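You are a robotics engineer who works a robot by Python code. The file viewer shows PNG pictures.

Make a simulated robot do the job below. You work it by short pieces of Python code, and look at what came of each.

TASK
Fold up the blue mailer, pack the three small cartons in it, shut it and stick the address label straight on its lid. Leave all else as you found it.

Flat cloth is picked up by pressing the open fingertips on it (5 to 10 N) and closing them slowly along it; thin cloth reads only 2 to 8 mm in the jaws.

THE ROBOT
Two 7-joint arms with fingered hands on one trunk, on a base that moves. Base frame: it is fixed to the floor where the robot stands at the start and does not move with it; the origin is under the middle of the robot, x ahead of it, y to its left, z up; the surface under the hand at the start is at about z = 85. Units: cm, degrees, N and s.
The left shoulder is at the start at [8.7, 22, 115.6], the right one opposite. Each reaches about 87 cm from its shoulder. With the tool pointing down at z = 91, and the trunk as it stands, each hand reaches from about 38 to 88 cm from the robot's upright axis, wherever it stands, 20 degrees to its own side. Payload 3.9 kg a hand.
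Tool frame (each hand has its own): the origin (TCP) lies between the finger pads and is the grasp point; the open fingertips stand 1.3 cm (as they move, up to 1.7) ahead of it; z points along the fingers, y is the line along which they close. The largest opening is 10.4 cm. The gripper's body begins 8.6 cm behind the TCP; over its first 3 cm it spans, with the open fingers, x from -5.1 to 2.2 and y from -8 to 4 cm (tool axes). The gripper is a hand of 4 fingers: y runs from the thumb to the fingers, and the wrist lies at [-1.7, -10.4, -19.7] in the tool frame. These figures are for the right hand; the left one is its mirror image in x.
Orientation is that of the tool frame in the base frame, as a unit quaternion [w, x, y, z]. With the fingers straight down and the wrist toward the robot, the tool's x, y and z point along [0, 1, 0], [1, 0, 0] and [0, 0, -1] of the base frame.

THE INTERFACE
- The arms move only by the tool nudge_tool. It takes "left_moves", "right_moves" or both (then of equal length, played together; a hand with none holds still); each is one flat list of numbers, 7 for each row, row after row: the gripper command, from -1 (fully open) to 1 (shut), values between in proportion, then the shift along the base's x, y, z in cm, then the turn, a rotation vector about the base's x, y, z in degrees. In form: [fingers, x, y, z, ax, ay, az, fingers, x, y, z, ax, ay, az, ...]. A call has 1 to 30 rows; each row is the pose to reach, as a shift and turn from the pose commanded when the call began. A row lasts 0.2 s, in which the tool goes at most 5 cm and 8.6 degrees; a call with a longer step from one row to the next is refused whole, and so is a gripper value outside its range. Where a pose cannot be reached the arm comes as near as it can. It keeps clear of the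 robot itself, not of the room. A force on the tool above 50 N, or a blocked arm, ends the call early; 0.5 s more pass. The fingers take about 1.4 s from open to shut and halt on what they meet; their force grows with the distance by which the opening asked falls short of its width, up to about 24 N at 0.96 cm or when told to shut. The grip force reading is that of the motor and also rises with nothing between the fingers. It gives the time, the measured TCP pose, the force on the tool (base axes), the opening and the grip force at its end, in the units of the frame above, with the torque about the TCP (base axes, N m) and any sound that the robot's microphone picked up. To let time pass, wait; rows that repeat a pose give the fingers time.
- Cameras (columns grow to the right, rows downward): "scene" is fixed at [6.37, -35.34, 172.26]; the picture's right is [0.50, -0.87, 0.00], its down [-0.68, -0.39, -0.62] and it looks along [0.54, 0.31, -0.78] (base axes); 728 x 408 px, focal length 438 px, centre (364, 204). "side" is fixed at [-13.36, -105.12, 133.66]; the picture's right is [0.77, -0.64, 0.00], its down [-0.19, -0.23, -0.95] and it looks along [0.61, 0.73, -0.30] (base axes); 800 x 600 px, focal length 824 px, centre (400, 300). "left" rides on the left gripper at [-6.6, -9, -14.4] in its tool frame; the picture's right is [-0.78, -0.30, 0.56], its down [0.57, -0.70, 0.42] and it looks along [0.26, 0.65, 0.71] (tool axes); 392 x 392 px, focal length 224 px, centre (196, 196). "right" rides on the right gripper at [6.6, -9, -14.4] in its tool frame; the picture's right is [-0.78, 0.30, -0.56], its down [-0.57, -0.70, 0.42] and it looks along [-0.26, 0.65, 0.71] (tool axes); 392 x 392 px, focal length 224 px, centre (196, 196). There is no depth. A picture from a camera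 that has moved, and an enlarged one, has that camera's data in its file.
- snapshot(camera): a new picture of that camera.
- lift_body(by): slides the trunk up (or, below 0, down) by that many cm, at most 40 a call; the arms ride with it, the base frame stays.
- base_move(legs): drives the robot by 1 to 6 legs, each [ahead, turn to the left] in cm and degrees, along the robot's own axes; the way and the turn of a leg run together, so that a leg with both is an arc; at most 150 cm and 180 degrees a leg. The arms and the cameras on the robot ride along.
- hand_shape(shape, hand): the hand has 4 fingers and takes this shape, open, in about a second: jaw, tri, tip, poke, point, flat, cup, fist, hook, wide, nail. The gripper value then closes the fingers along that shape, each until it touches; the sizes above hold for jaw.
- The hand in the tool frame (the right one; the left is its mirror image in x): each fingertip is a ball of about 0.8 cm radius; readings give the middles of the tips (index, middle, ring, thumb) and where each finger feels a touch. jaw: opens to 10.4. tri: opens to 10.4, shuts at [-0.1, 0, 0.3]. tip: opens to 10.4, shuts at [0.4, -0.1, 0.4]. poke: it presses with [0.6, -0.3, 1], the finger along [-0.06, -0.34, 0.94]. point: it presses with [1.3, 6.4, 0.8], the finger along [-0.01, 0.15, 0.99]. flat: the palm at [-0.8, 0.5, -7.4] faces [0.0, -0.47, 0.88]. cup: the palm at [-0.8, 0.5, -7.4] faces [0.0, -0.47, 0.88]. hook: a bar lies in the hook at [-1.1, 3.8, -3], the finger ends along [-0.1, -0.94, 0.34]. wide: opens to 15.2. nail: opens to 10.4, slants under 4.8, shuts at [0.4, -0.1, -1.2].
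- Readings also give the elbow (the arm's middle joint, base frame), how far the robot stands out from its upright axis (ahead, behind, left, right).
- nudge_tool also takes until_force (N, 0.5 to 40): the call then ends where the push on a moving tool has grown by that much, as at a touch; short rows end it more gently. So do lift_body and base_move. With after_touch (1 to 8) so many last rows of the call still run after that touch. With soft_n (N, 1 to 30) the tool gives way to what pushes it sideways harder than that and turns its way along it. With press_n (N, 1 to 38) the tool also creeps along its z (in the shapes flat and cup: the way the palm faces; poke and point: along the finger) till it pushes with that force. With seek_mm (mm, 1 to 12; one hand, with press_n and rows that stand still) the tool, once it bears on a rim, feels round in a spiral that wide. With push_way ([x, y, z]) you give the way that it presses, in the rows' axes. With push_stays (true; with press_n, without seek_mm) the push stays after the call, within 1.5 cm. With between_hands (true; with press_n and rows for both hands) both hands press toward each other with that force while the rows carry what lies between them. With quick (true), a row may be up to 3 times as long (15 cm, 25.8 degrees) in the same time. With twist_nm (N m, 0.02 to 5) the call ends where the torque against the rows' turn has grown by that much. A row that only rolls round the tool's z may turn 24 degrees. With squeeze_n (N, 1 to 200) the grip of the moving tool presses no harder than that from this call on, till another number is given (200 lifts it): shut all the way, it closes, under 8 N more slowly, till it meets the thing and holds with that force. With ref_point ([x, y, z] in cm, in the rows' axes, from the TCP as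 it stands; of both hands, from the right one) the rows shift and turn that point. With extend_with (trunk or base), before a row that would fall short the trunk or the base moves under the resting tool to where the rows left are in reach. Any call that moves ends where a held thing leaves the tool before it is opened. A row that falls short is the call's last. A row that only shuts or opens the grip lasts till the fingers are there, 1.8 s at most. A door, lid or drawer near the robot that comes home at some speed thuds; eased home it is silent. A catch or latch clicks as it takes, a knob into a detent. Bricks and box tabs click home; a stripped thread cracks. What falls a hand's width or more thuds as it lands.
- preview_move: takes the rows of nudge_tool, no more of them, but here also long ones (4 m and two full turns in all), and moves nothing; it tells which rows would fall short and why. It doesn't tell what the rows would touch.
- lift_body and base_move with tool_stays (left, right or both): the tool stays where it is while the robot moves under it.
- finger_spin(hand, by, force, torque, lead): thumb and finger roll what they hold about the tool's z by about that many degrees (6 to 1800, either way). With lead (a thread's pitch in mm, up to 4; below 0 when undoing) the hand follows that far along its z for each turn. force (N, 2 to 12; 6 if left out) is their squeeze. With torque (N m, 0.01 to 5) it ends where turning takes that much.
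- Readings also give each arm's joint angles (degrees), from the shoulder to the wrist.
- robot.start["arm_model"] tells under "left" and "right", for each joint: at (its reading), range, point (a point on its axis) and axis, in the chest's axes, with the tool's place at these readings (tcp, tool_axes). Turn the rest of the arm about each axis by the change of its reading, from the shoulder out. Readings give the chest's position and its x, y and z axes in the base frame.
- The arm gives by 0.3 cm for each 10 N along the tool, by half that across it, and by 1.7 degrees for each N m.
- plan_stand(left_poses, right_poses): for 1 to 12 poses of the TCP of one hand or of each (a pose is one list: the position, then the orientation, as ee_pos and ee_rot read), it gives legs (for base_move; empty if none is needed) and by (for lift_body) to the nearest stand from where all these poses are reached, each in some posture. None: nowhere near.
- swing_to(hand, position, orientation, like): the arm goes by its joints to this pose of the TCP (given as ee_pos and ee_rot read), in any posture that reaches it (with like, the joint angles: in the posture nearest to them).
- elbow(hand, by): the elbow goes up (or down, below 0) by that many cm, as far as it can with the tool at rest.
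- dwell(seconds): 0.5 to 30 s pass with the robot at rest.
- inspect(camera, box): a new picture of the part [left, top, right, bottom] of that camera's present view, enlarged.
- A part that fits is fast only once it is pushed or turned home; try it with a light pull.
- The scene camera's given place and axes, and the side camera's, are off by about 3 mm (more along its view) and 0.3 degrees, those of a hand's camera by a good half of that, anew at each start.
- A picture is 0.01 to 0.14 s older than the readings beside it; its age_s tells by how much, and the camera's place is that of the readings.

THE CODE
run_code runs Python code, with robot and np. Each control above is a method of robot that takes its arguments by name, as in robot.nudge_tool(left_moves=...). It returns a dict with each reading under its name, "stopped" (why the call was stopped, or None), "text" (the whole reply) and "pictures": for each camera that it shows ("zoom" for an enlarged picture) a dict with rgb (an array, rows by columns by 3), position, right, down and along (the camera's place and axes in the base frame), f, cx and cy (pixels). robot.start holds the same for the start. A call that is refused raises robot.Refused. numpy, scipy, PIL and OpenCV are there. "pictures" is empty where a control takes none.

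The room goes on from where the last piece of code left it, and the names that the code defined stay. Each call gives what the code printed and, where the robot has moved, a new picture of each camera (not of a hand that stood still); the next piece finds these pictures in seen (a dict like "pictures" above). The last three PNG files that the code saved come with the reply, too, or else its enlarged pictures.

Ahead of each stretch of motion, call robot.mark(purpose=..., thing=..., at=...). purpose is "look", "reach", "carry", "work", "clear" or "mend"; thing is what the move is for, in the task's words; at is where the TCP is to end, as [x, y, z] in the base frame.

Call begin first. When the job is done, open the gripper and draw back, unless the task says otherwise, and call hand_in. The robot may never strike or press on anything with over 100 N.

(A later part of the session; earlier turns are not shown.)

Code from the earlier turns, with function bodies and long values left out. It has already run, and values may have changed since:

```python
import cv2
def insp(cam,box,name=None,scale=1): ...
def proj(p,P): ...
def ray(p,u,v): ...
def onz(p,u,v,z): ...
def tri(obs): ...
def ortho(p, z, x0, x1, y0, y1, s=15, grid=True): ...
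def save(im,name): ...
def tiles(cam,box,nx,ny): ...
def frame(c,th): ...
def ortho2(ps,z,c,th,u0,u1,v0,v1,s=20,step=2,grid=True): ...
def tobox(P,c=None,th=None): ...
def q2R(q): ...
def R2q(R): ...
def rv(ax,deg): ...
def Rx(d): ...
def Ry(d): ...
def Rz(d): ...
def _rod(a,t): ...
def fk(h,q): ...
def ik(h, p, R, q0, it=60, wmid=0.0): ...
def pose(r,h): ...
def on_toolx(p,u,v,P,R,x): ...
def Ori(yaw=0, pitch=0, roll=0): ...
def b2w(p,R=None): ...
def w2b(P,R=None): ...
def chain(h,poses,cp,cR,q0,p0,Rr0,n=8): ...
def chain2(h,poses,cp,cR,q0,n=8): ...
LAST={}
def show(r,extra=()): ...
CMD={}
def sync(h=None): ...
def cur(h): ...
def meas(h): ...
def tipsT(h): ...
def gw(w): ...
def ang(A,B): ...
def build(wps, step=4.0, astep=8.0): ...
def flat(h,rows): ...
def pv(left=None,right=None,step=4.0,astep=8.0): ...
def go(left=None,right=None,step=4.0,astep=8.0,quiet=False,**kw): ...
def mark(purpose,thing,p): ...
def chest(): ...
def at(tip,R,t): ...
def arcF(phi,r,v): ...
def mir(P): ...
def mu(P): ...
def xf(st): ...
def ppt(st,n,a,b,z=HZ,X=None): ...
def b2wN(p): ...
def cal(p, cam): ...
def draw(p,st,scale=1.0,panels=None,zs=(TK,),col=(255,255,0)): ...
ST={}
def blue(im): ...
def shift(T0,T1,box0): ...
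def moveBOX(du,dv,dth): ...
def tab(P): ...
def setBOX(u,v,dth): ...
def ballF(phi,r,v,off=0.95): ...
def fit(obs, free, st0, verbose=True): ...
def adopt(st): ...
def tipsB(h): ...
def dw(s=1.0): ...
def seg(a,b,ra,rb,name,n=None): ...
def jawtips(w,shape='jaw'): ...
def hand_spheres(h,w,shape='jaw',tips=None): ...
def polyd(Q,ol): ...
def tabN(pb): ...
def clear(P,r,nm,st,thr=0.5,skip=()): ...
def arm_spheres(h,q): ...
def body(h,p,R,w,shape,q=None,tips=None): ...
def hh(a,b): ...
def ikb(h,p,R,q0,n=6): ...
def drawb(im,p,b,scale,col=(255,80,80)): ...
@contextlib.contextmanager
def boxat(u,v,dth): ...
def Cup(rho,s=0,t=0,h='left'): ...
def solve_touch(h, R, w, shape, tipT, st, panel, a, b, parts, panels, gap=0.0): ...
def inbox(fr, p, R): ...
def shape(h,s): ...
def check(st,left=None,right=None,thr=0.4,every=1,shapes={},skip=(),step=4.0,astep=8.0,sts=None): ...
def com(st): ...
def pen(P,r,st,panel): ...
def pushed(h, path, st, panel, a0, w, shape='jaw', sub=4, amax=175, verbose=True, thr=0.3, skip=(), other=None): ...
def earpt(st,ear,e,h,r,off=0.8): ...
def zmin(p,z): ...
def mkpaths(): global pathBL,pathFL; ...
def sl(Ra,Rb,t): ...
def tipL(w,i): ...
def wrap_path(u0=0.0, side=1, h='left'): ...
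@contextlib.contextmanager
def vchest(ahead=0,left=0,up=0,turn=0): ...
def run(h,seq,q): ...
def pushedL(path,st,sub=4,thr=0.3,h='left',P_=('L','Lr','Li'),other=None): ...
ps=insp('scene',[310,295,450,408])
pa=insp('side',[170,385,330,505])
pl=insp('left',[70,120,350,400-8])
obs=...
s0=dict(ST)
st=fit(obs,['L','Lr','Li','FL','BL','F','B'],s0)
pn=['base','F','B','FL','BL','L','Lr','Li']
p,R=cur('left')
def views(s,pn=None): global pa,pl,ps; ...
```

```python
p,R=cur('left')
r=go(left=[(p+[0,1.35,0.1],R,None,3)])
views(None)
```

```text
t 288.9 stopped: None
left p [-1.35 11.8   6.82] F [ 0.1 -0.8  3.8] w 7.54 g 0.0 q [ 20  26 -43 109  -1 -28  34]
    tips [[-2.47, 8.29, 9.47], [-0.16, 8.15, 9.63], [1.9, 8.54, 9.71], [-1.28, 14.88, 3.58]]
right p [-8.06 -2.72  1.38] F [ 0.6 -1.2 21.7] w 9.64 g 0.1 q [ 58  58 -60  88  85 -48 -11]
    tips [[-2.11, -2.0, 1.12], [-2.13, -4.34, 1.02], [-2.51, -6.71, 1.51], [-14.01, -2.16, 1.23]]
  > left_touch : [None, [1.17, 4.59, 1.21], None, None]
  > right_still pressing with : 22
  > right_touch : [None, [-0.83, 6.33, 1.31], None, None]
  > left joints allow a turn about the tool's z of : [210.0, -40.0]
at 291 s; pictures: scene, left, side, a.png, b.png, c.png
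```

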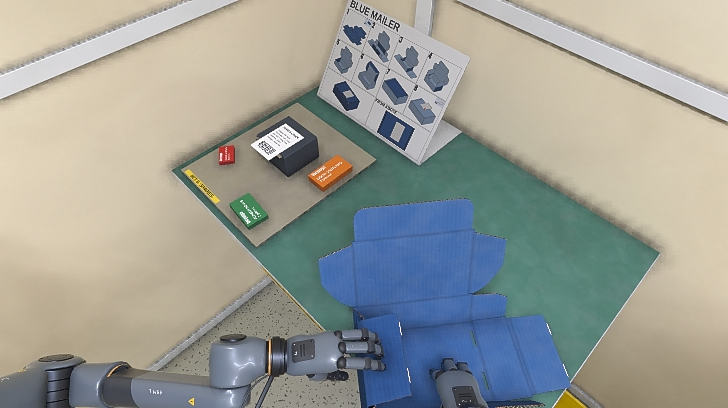

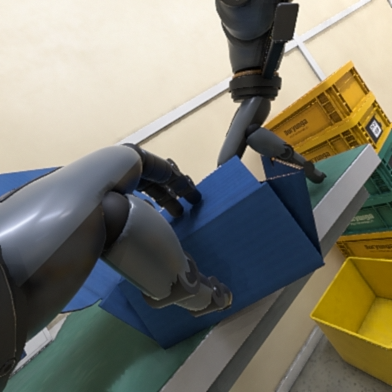

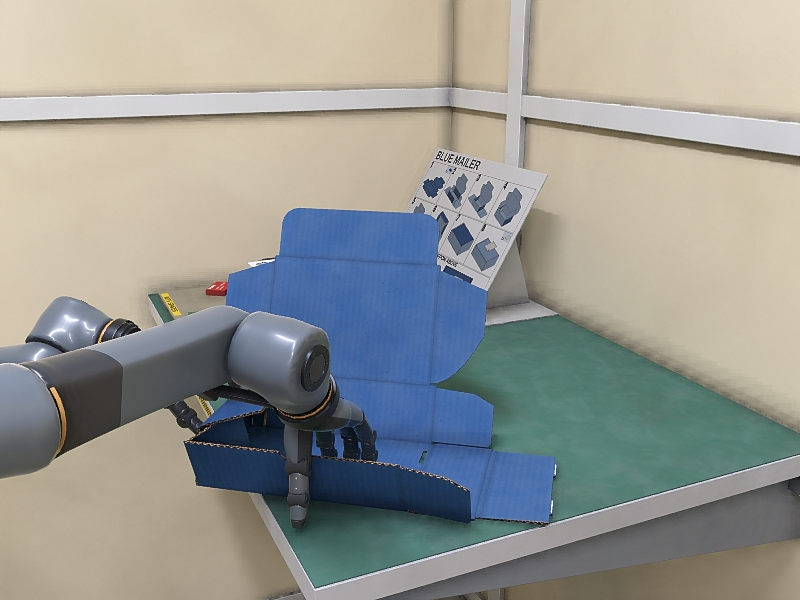

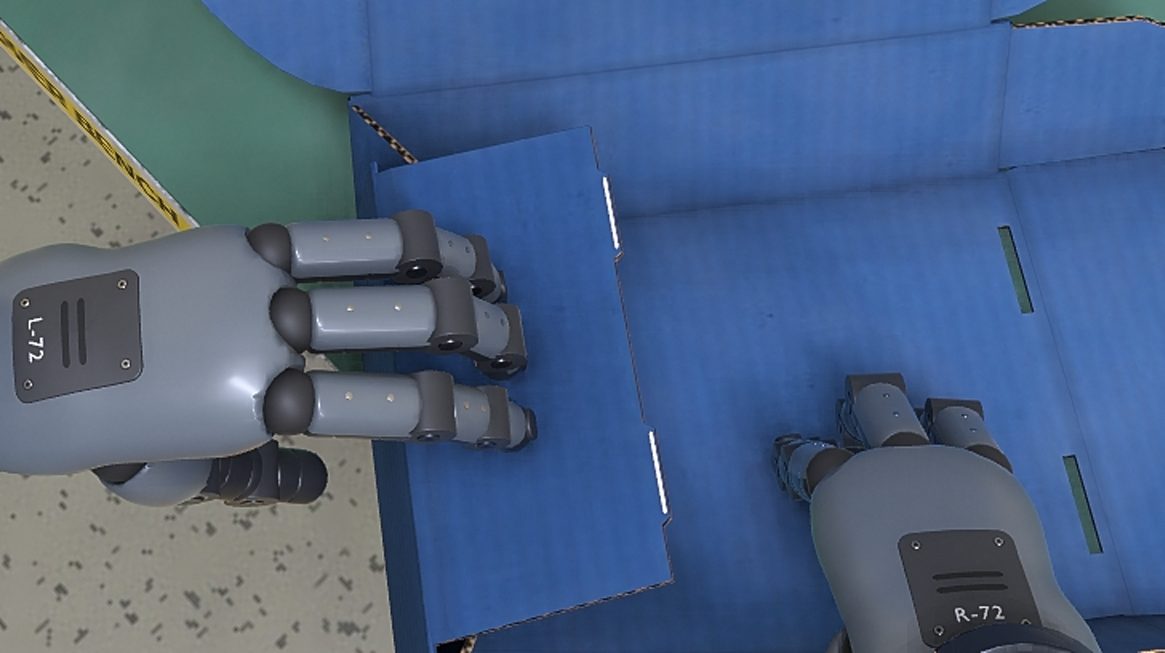

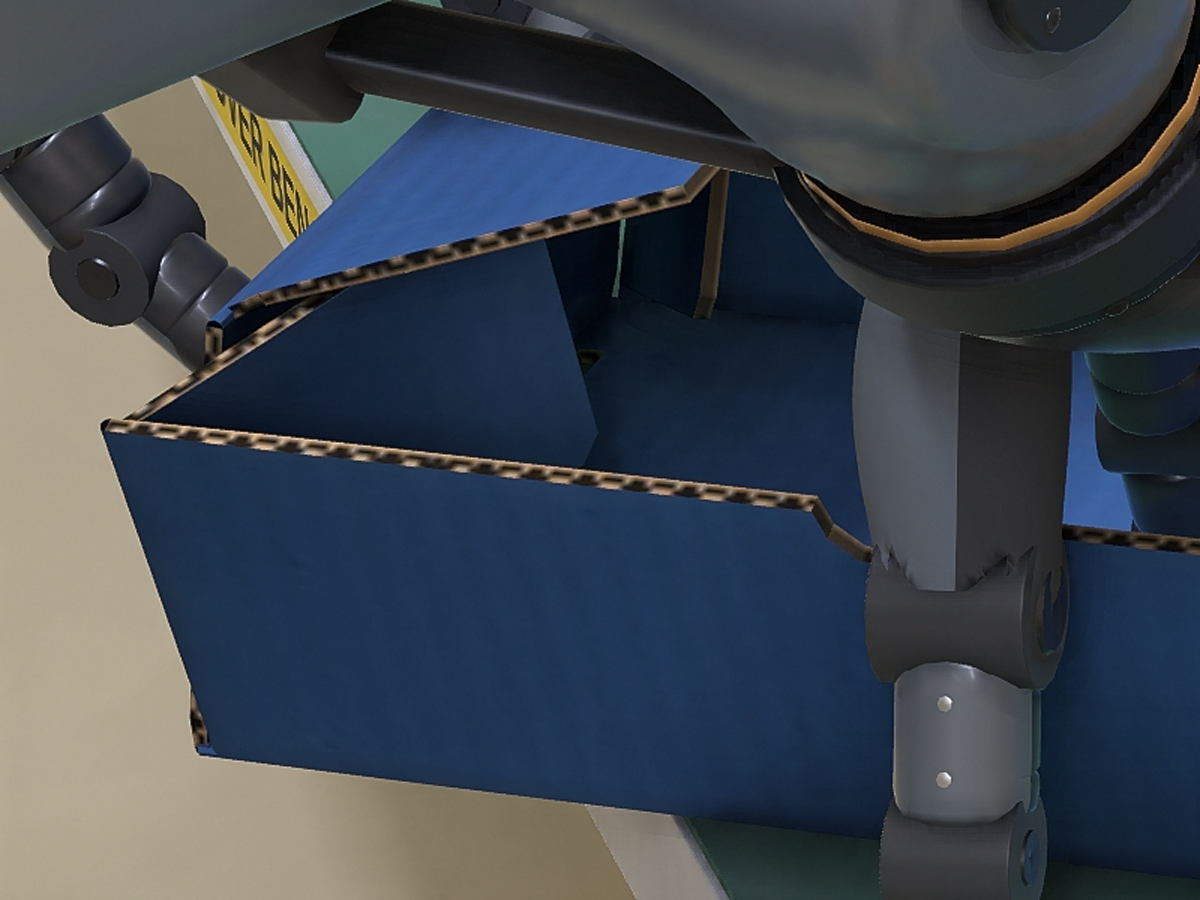

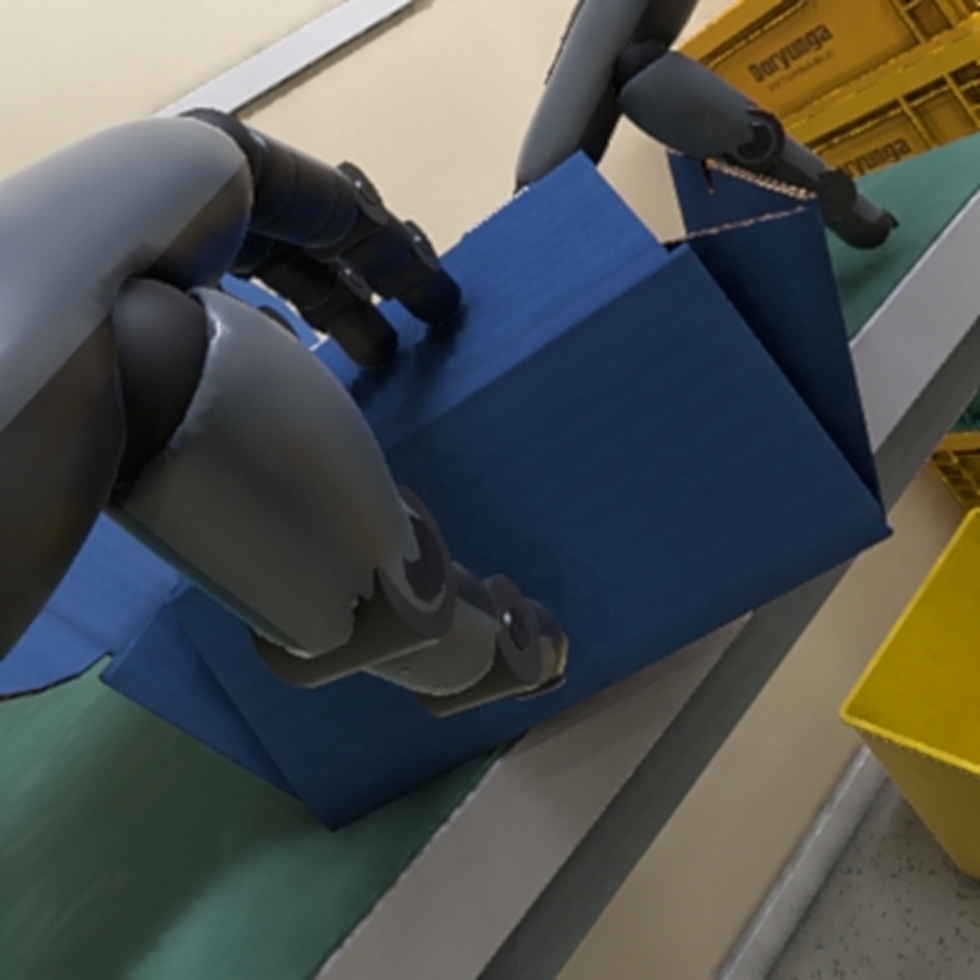

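```python
pm,Rm=meas('right');p,R=cur('right')
for w in(7,6.4,6,5.6):
    d=Rm@(jawtips(10.4)[1]-jawtips(w)[1]);P,r_,nm=body('right',pm+d,Rm,w,'jaw');s=dict(ST);s['F']=66
    while pen(P,r_,s,'F')[0]<0: s['F']+=0.5
    print(w,np.round(d,2),s['F'],nm[pen(P,r_,s,'F')[1]],np.round(jawtips(w)[3]@Rm.T+pm+d,2))
wps=[]
for w in(9.4,8.6,7.8,7.0,6.3):
    d=Rm@(jawtips(10.4)[1]-jawtips(w)[1]);wps.append((p+[d[0],d[1],0],R,gw(w),2))
```

```text
7 [ 1.69 -0.16  0.01] 82.5 thumb1 [-10.69  -2.48   1.17]
6.4 [ 1.98 -0.19  0.01] 86.0 thumb1 [-10.1   -2.53   1.16]
6 [ 2.18 -0.21  0.01] 88.0 thumb1 [-9.71 -2.57  1.16]
5.6 [ 2.38 -0.23  0.01] 89.5 thumb1 [-9.31 -2.61  1.16]
at 291 s; pictures: none, as the robot has not moved
```

```python
wps=[]
for w in(9.4,8.5,7.6,6.8,6.1):
    d=Rm@(jawtips(10.4)[1]-jawtips(w)[1]);wps.append((p+[d[0],d[1],0],R,gw(w),2))
mark('mend','blue mailer front wall (stand it upright)',pm+d)
Pc=b2w(wps[-1][0])
r=go(right=wps,press_n=20,push_stays=True)
CMD['right']=(np.array([Pc[0],Pc[1],pose(LAST,'right')[0][2]-1.2]),b2w(p,R)[1])
views(None)
```

```text
t 294.9 stopped: None
left p [-1.35 11.88  6.86] F [1.2 3.  3.3] w 7.56 g 0.0 q [ 20  26 -42 109  -1 -28  34]
    tips [[-2.47, 8.36, 9.5], [-0.18, 8.37, 9.59], [1.9, 8.61, 9.75], [-1.29, 14.96, 3.63]]
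right p [-6.42 -2.8   1.56] F [-6.4  1.5 23.8] w 5.71 g 0.1 q [ 60  54 -61  83  86 -51 -12]
    tips [[-2.92, -2.11, 1.08], [-2.64, -4.16, 1.15], [-2.93, -6.39, 1.48], [-10.32, -2.47, 1.33]]
  > left_touch : [None, [1.21, 4.6, 1.3], None, None]
  > right_still pressing with : 20
  > right_touch : [[1.41, 3.59, 1.2], [-1.16, 3.71, 1.19], None, None]
  > right joints allow a turn about the tool's z of : [90.0, -40.0]
at 295 s; pictures: scene, right, side, a.png, b.png, c.png
```

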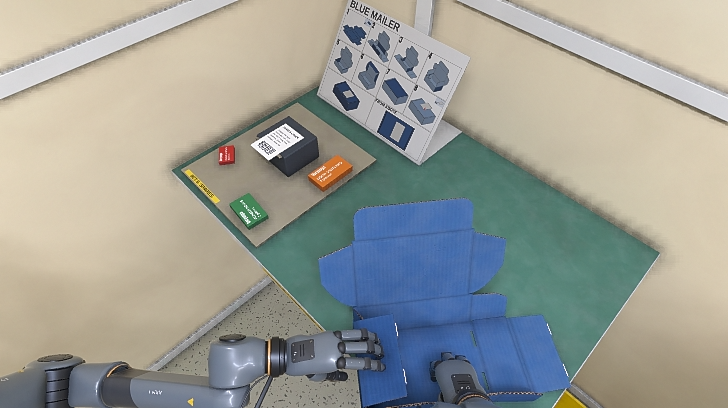

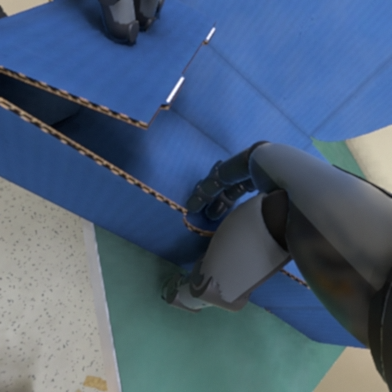

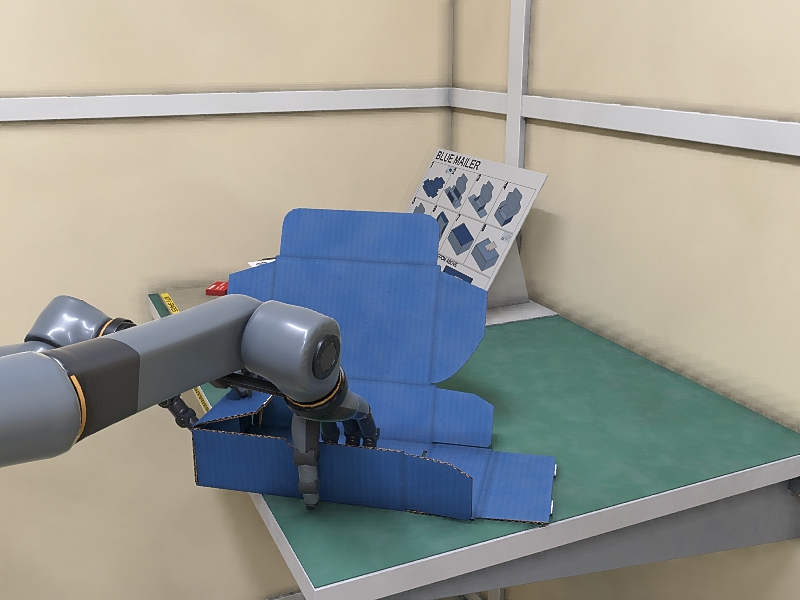

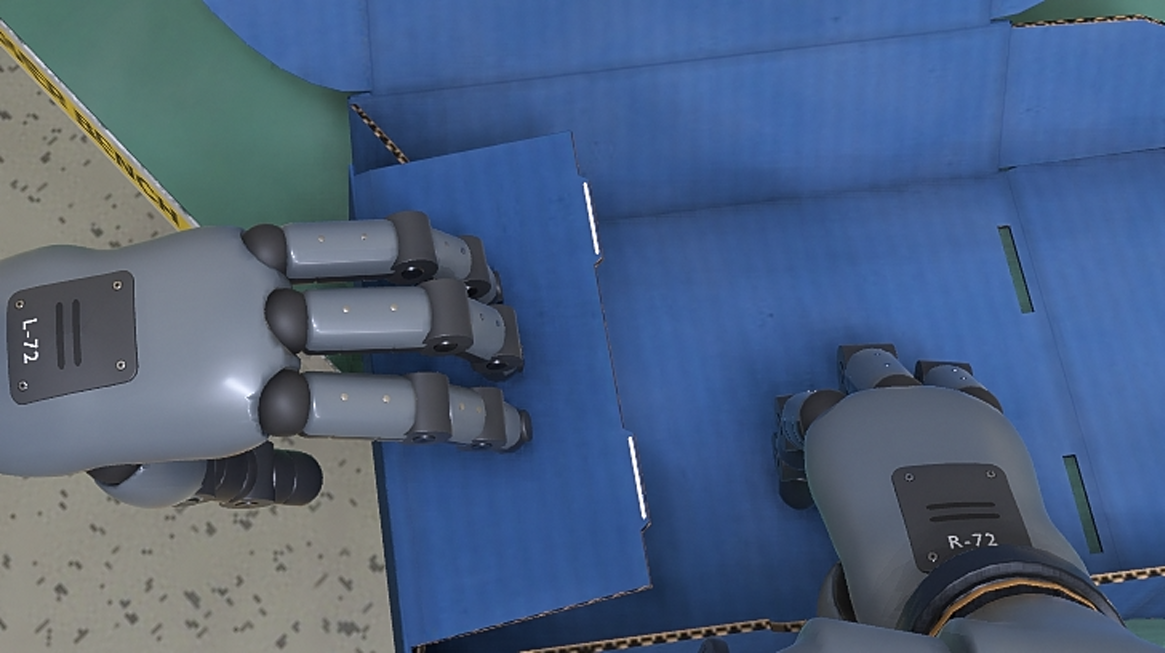

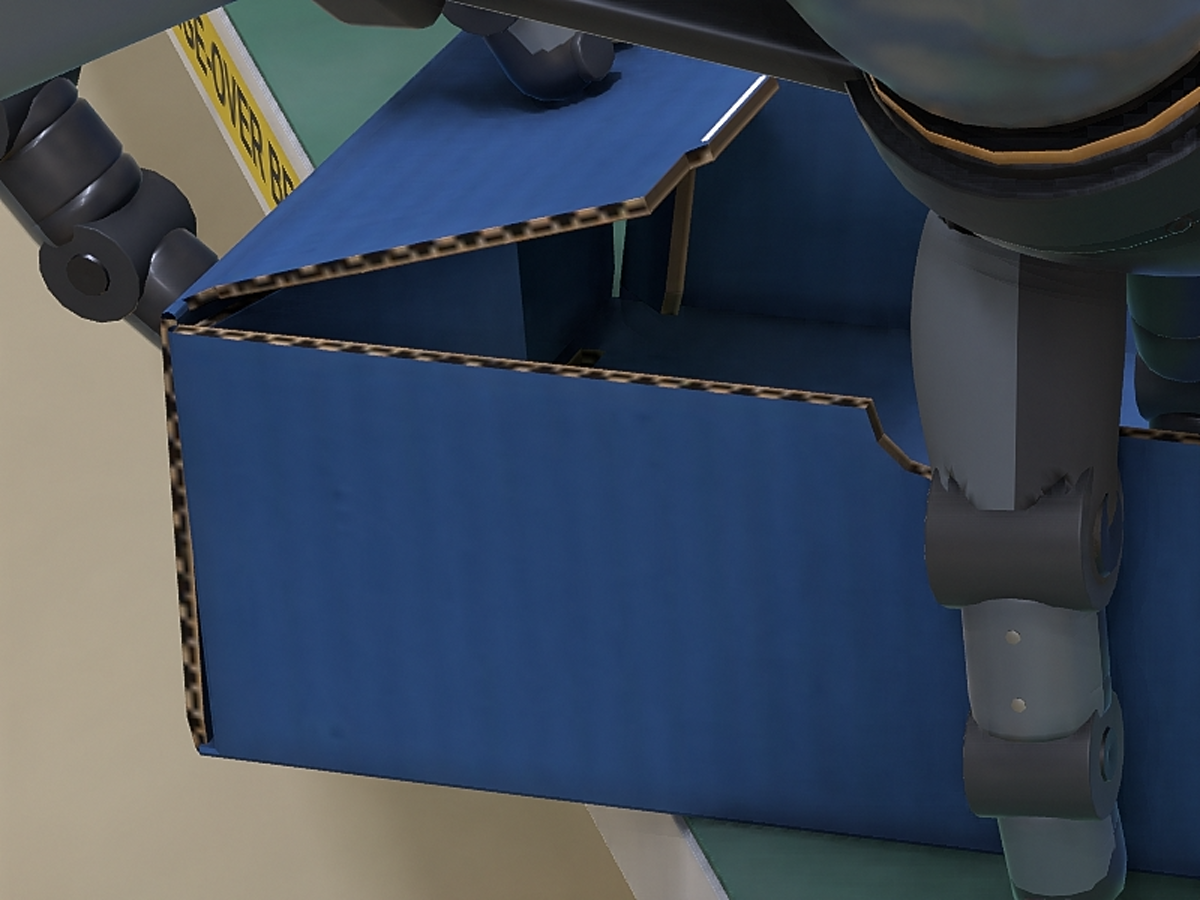

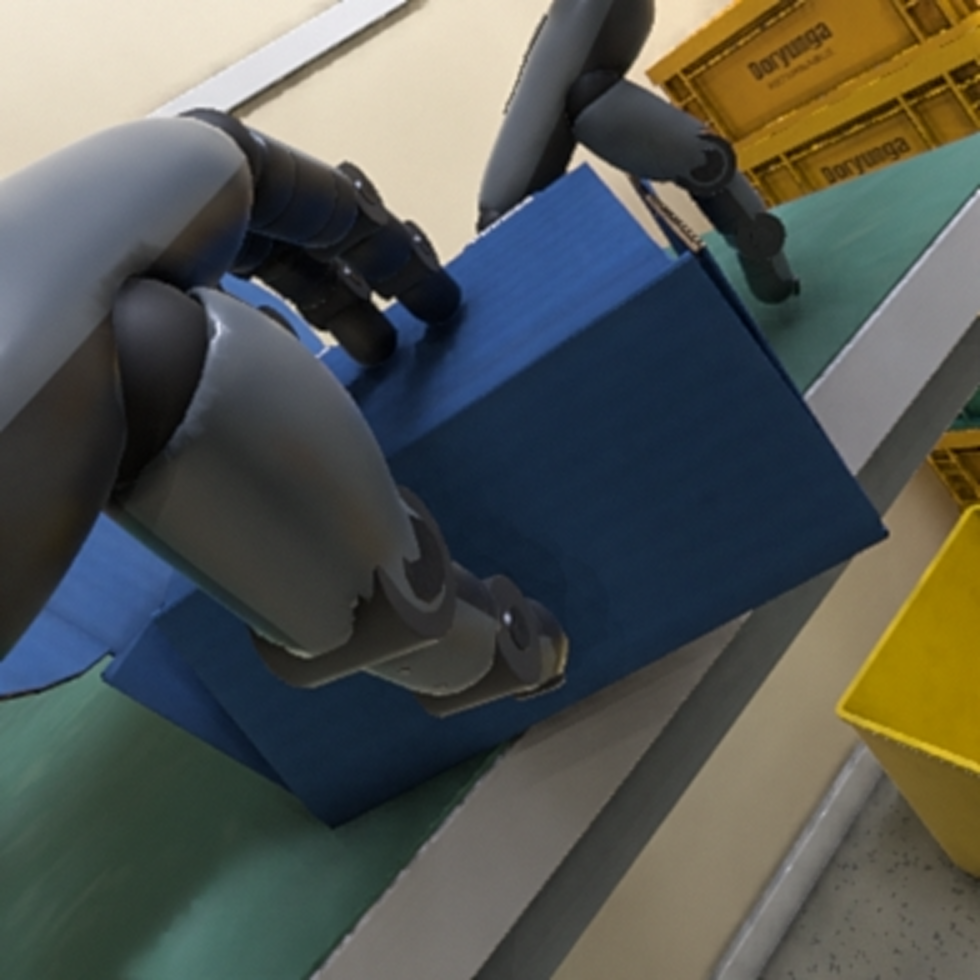

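```python
obs=[(ps,1.6,572,131,'Li',7.4,27.55,0),(ps,1.6,650,586,'Li',-7.4,27.55,0),(ps,1.6,350,168,'L',8.1,19.75,0),(ps,1.6,350,94,'B',15.35,12.08,0.1),(ps,1.6,770,625,'F',-15.3,1.1,0.15),
(pa,1.5,175,326,'F',-15.3,12.08,0.1),(pa,1.5,168,322,'L',-8.1,19.75,0.15),(pa,1.5,647,207,'Li',-7.4,27.55,0.15),(pa,1.5,672,303,'BL',8.7,19.6,0.15),(pa,1.5,870,402,'F',-15.3,1.1,0.15),(pa,1.5,519,250,'FL',-13.5,19.6,0.3),
(pl,2.5,692,252,'L',-8.1,19.75,0),(pl,2.5,887,537,'L',-7.95,12.35,0),(pl,2.5,332,827,'L',7.95,12.35,0),(pl,2.5,156,614,'L',8.1,19.75,0),(pl,2.5,587,163,'Li',-7.4,27.55,0),(pl,2.5,104,679,'B',15.35,12.08,0)]
s0=dict(ST);s0.update(L=91,Lr=45,Li=28,FL=118,BL=118,F=87,B=69)
st=fit(obs,['L','Li','FL','BL','F','B'],s0)
pn=['base','F','B','FL','BL','L','Lr','Li']
save(draw(ps,st,1.6,pn),'a.png');save(draw(pa,st,1.5,pn),'b.png')
pr=insp('right',[0,20,160,180]);save(np.hstack([draw(pr,st,2,pn),cv2.resize(pr['rgb'],None,fx=2,fy=2)]),'c.png')
for e,sg in(('FL',-1),('BL',1)):
    print(e,[np.round(ppt(st,e,sg*a,b),2).tolist() for a,b in[(15.1,12.08),(14.75,17),(13.5,19.6),(8.7,19.6)]])
print('Li',[np.round(ppt(st,'Li',0,b,0.3),2).tolist() for b in(20.42,27.55)])
```

```text
{'L': 91.2, 'Li': 31.34, 'FL': 108.22, 'BL': 117.56, 'F': 85.29, 'B': 69.8} res [0.21 0.24 0.35 0.13 0.1  0.14 0.31 0.08 0.04 0.1  0.69 0.09 0.15 0.42 0.48 0.08 0.28]
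FL [[-8.54, 12.08, 7.28], [-3.85, 10.54, 7.31], [-1.29, 9.73, 6.27], [-0.89, 9.73, 1.48]]
BL [[10.42, 12.08, 6.86], [6.2, 9.8, 8.04], [3.61, 8.6, 7.66], [1.95, 8.6, 3.16]]
Li [[0.0, 11.68, 7.87], [0.0, 4.72, 9.4]]
at 295 s; pictures: a.png, b.png, c.png
```

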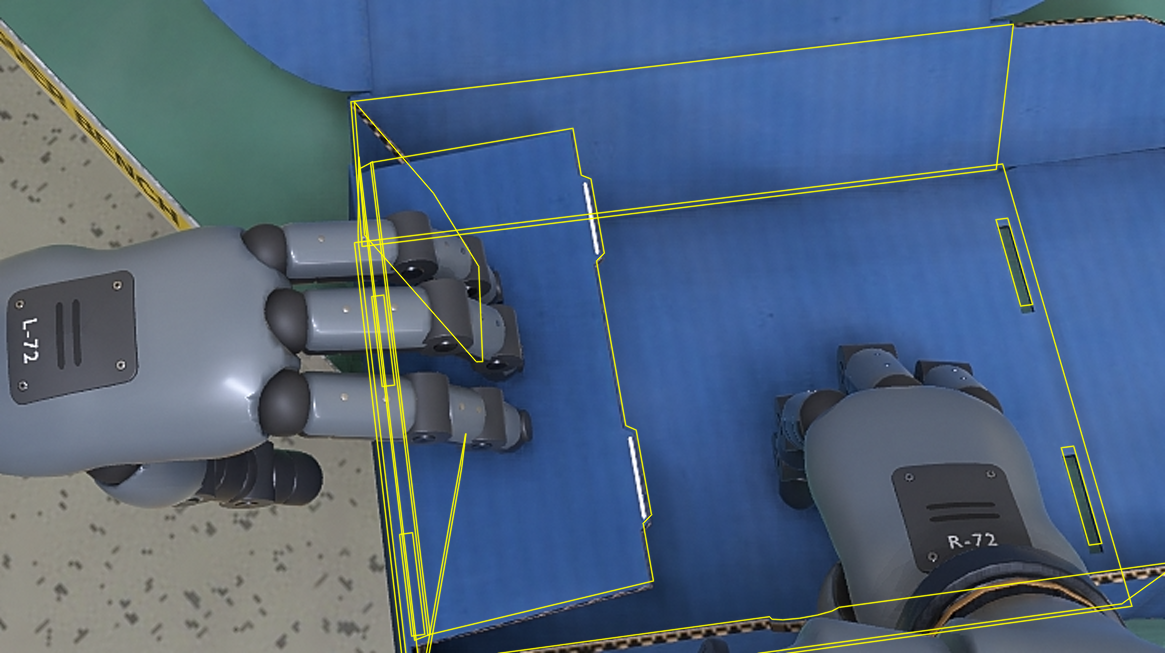

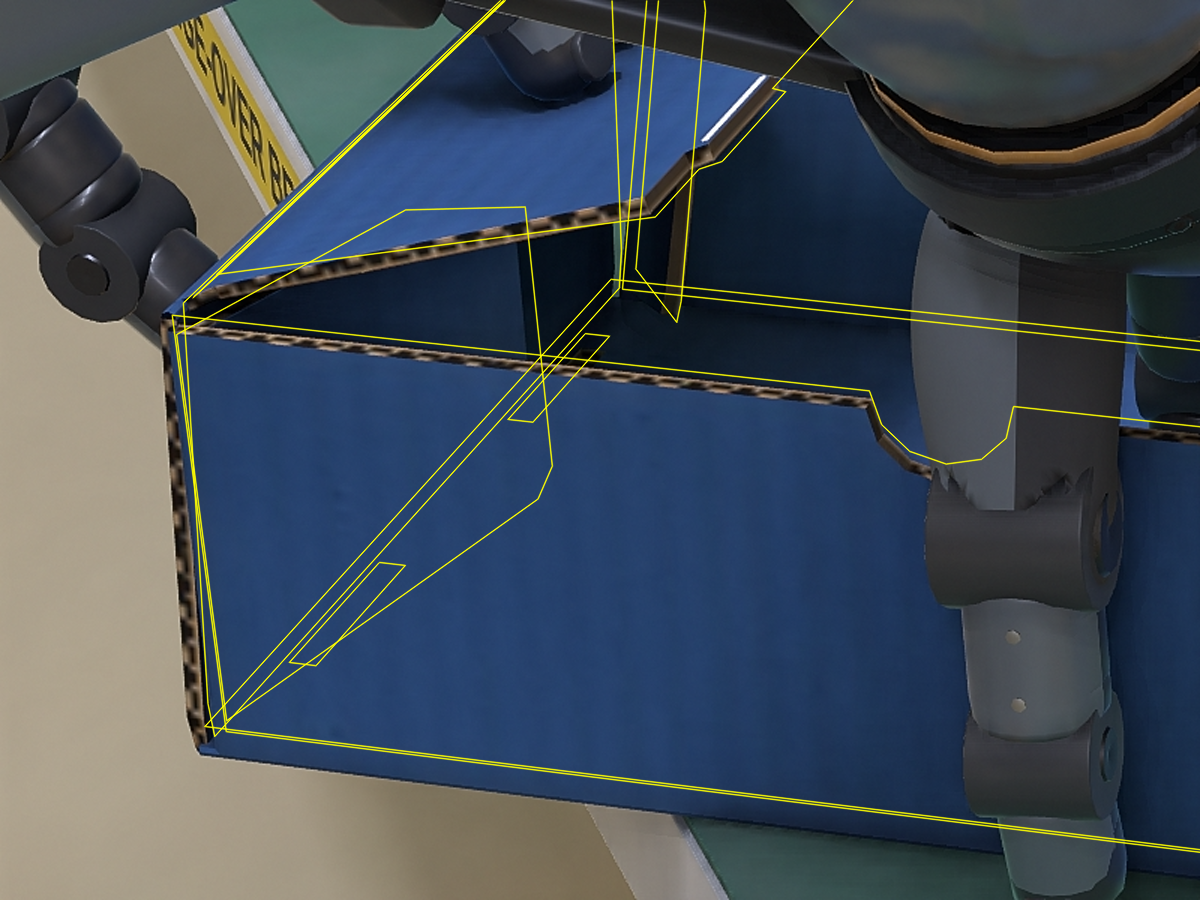

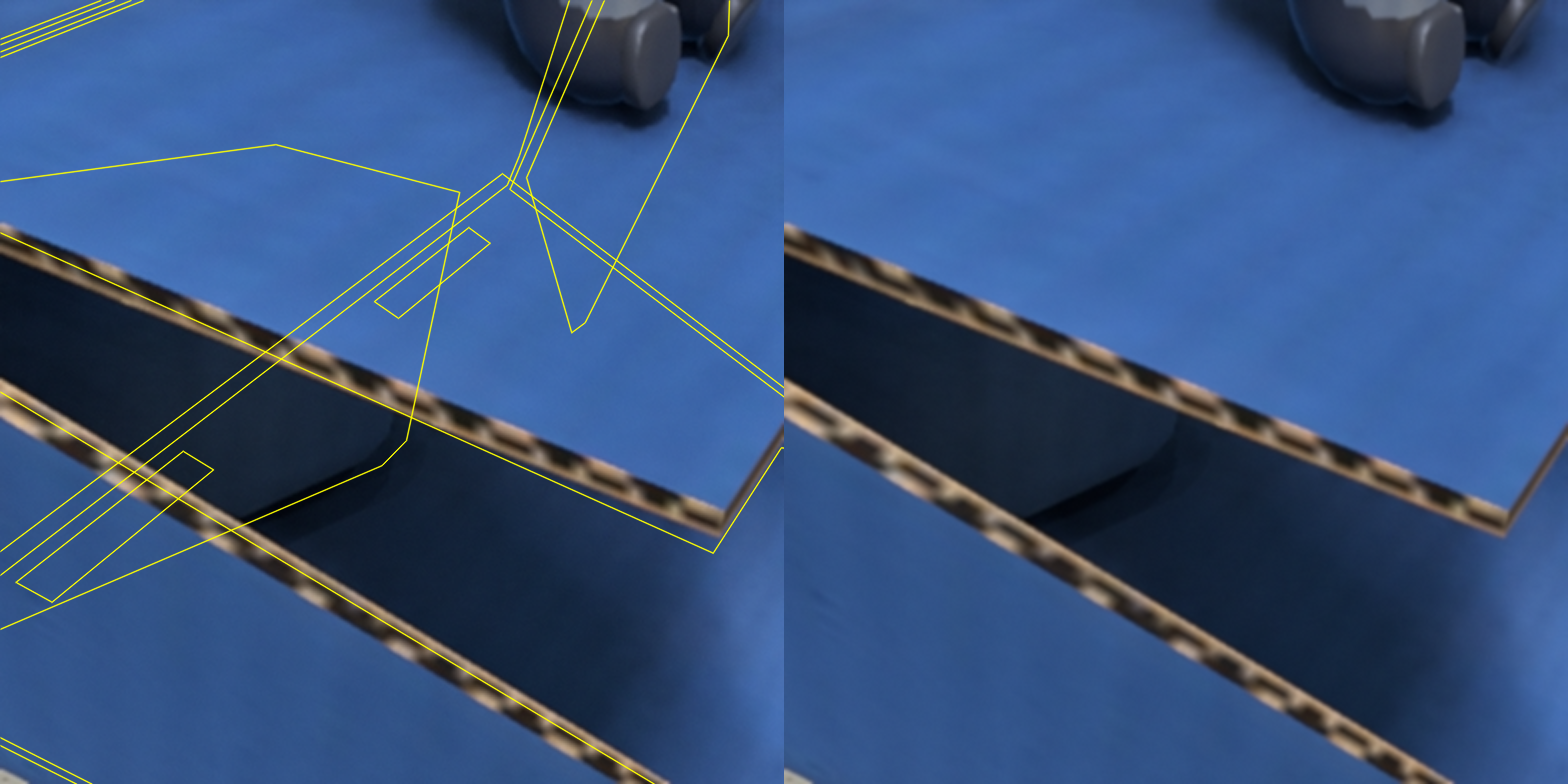

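```python
ST.update(st);ST['B']=69
def pushed2(h,path,st,cps,key,sub=4,thr=0.3,skip=(),other=None,sg=1,shape='jaw'):
    st=dict(st);q=np.array(LAST[h+'_joint angles'])
    for i in range(len(path)):
        for s in (np.linspace(0,1,sub+1)[1:] if i else [1.]):
            a,b=path[max(i-1,0)],path[i];p=np.array(a[0])+(np.array(b[0])-a[0])*s;R=sl(a[1],b[1],s);w=a[2]+(b[2]-a[2])*s
            P,r,nm=body(h,p,R,w,shape);n_=0
            while min(pen(P,r,st,k)[0] for k in cps)<0 and n_<200: st[key]=st.get(key,0)+0.25*sg;n_+=1
        k=min(cps,key=lambda k:pen(P,r,st,k)[0]);d,j,Q=pen(P,r,st,k);q,ep,er=ikb(h,p,R,q);bb=body(h,p,R,w,shape,q)
        print(i,np.round(p,1),key,st.get(key,0),k,nm[j],round(d,1),np.round(Q,1),clear(*bb,st,thr,skip=tuple(cps)+tuple(skip)),'IK' if ep>0.3 else '',np.round(q).astype(int).tolist(),hh(bb,other)[0] if other else '')
    return st
bL=body('left',*meas('left'),7.4,'jaw',np.array(LAST['left_joint angles']))
Rk=Ori(-15,14);wk=4.5;tk=jawtips(wk)[1]
def hook(B,dn=2.4,off=1.3):
    s=dict(ST);s['B']=B;top=ppt(s,'T',37.55,2.0,0)
    return at(top+[off,0,-dn],Rk,tk)
print(ppt(ST,'T',37.55,2,0))
HK=[(hook(69,-1.6,1.0),Rk,wk),(hook(69,2.4,1.9),Rk,wk)]+[(hook(B,2.4,0.9),Rk,wk) for B in(73,78,83,88,91)]
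_=pushed2('right',HK,ST,['T','lid'],'B',other=bL)
p,R=cur('right');pm=meas('right')[0]
Rw=[([p[0],p[1],3.0],R,None,1),([p[0]+0.2,p[1],9.5],R,None,2),([0,-1.5,19],sl(R,Rk,.4),gw(5.3),3),([9,0.5,28.5],sl(R,Rk,.85),gw(wk),4),(HK[0][0],Rk,gw(wk),2),(HK[1][0],Rk,gw(wk),2)]
check(ST,right=Rw,thr=0.5);pv(right=Rw+[(a,b,None,1) for a,b,c in HK[2:]])
```

```text
[19.30617616  2.         27.48148402]
0 [17.6  3.9 28.7] B 69 T middle3 1.1 [39.4  2.  -0.3] {}  [94, 24, -59, 51, 78, -55, 9] 18.5
1 [18.5  3.9 24.7] B 69 T thumb3 0.8 [32.7  4.6  1.9] {}  [91, 22, -60, 50, 76, -51, 10] 16.4
2 [15.6  3.9 25.5] B 73.25 T ring2 0.1 [38.  -0.2 -0.8] {}  [88, 30, -60, 63, 74, -53, 15] 14.9
3 [13.1  3.9 26.2] B 78.25 T ring3 0.0 [35.7 -0.  -0.8] {}  [86, 36, -59, 71, 73, -54, 17] 14.0
4 [10.6  3.9 26.7] B 83.75 T ring3 0.1 [35.6 -0.  -0.9] {}  [84, 41, -57, 78, 73, -56, 19] 13.2
5 [ 8.   3.9 27. ] B 89.0 T ring3 0.1 [35.6 -0.  -0.9] {}  [82, 46, -56, 85, 74, -56, 20] 12.7
6 [ 6.5  3.9 27. ] B 92.25 T ring3 0.1 [35.5 -0.  -0.9] {}  [80, 49, -55, 88, 74, -57, 21] 12.5
0.5 ('right', [-6.6, -2.8, 1.7], {('middle3', 'base'): -0.0, ('ring3', 'base'): 0.4, ('index3', 'base'): 0.1, ('thumb1', 'F'): 0.3, ('middle3', 'table'): 0.3, ('index3', 'table'): 0.4})
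13.5 ('right', [17.9, 3.9, 27.7], {('ring3', 'T'): 0.3})
14.0 ('right', [18.1, 3.9, 26.7], {('ring3', 'T'): 0.0})
14.5 ('right', [18.3, 3.9, 25.7], {('ring3', 'T'): 0.5})
end q {'right': [91, 22, -60, 50, 76, -51, 10]}
20 rows: every row is in reach
at 295 s; pictures: scene, side
```

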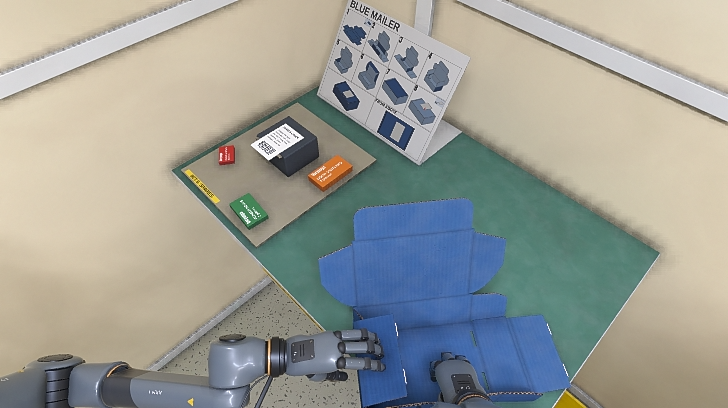

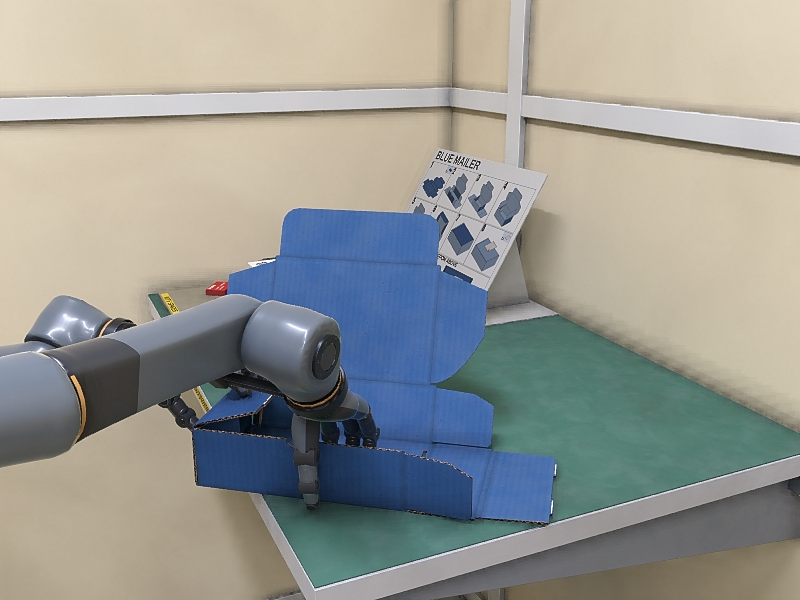

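```python
Rw[-2]=(HK[0][0]+[0.5,0,0.2],Rk,gw(wk),2);Rw[-1]=(HK[1][0]+[0.2,0,0.2],Rk,gw(wk),2)
mark('reach','blue mailer lid edge',Rw[-1][0])
r=go(right=Rw,quiet=True)
if not r['stopped']:
    mark('mend','blue mailer back wall (draw it upright)',HK[5][0])
    r=go(right=[(a,b,None,2) for a,b,c in HK[2:6]],quiet=True)
show(r);views(None)
```

```text
t 301.5 stopped: None
left p [-1.1  11.53  6.55] F [-0.5  0.1  2.6] w 7.35 g 0.0 q [ 20  26 -43 109   0 -29  34]
    tips [[-2.22, 8.01, 9.3], [0.01, 7.97, 9.15], [2.15, 8.23, 9.4], [-1.04, 14.65, 3.35]]
right p [ 8.23  3.53 26.74] F [-0.6  0.2  0.3] w 4.45 g 0.0 q [ 83  47 -58  85  74 -56  21]
    tips [[11.38, 3.71, 27.08], [10.91, 1.7, 27.0], [10.33, -0.31, 27.4], [5.37, 4.3, 25.71]]
  > left_touch : [None, [1.4, 4.37, 1.31], None, None]
  > right joints allow a turn about the tool's z of : [120.0, -60.0]
at 301 s; pictures: scene, right, left, side, a.png, b.png, c.png
```

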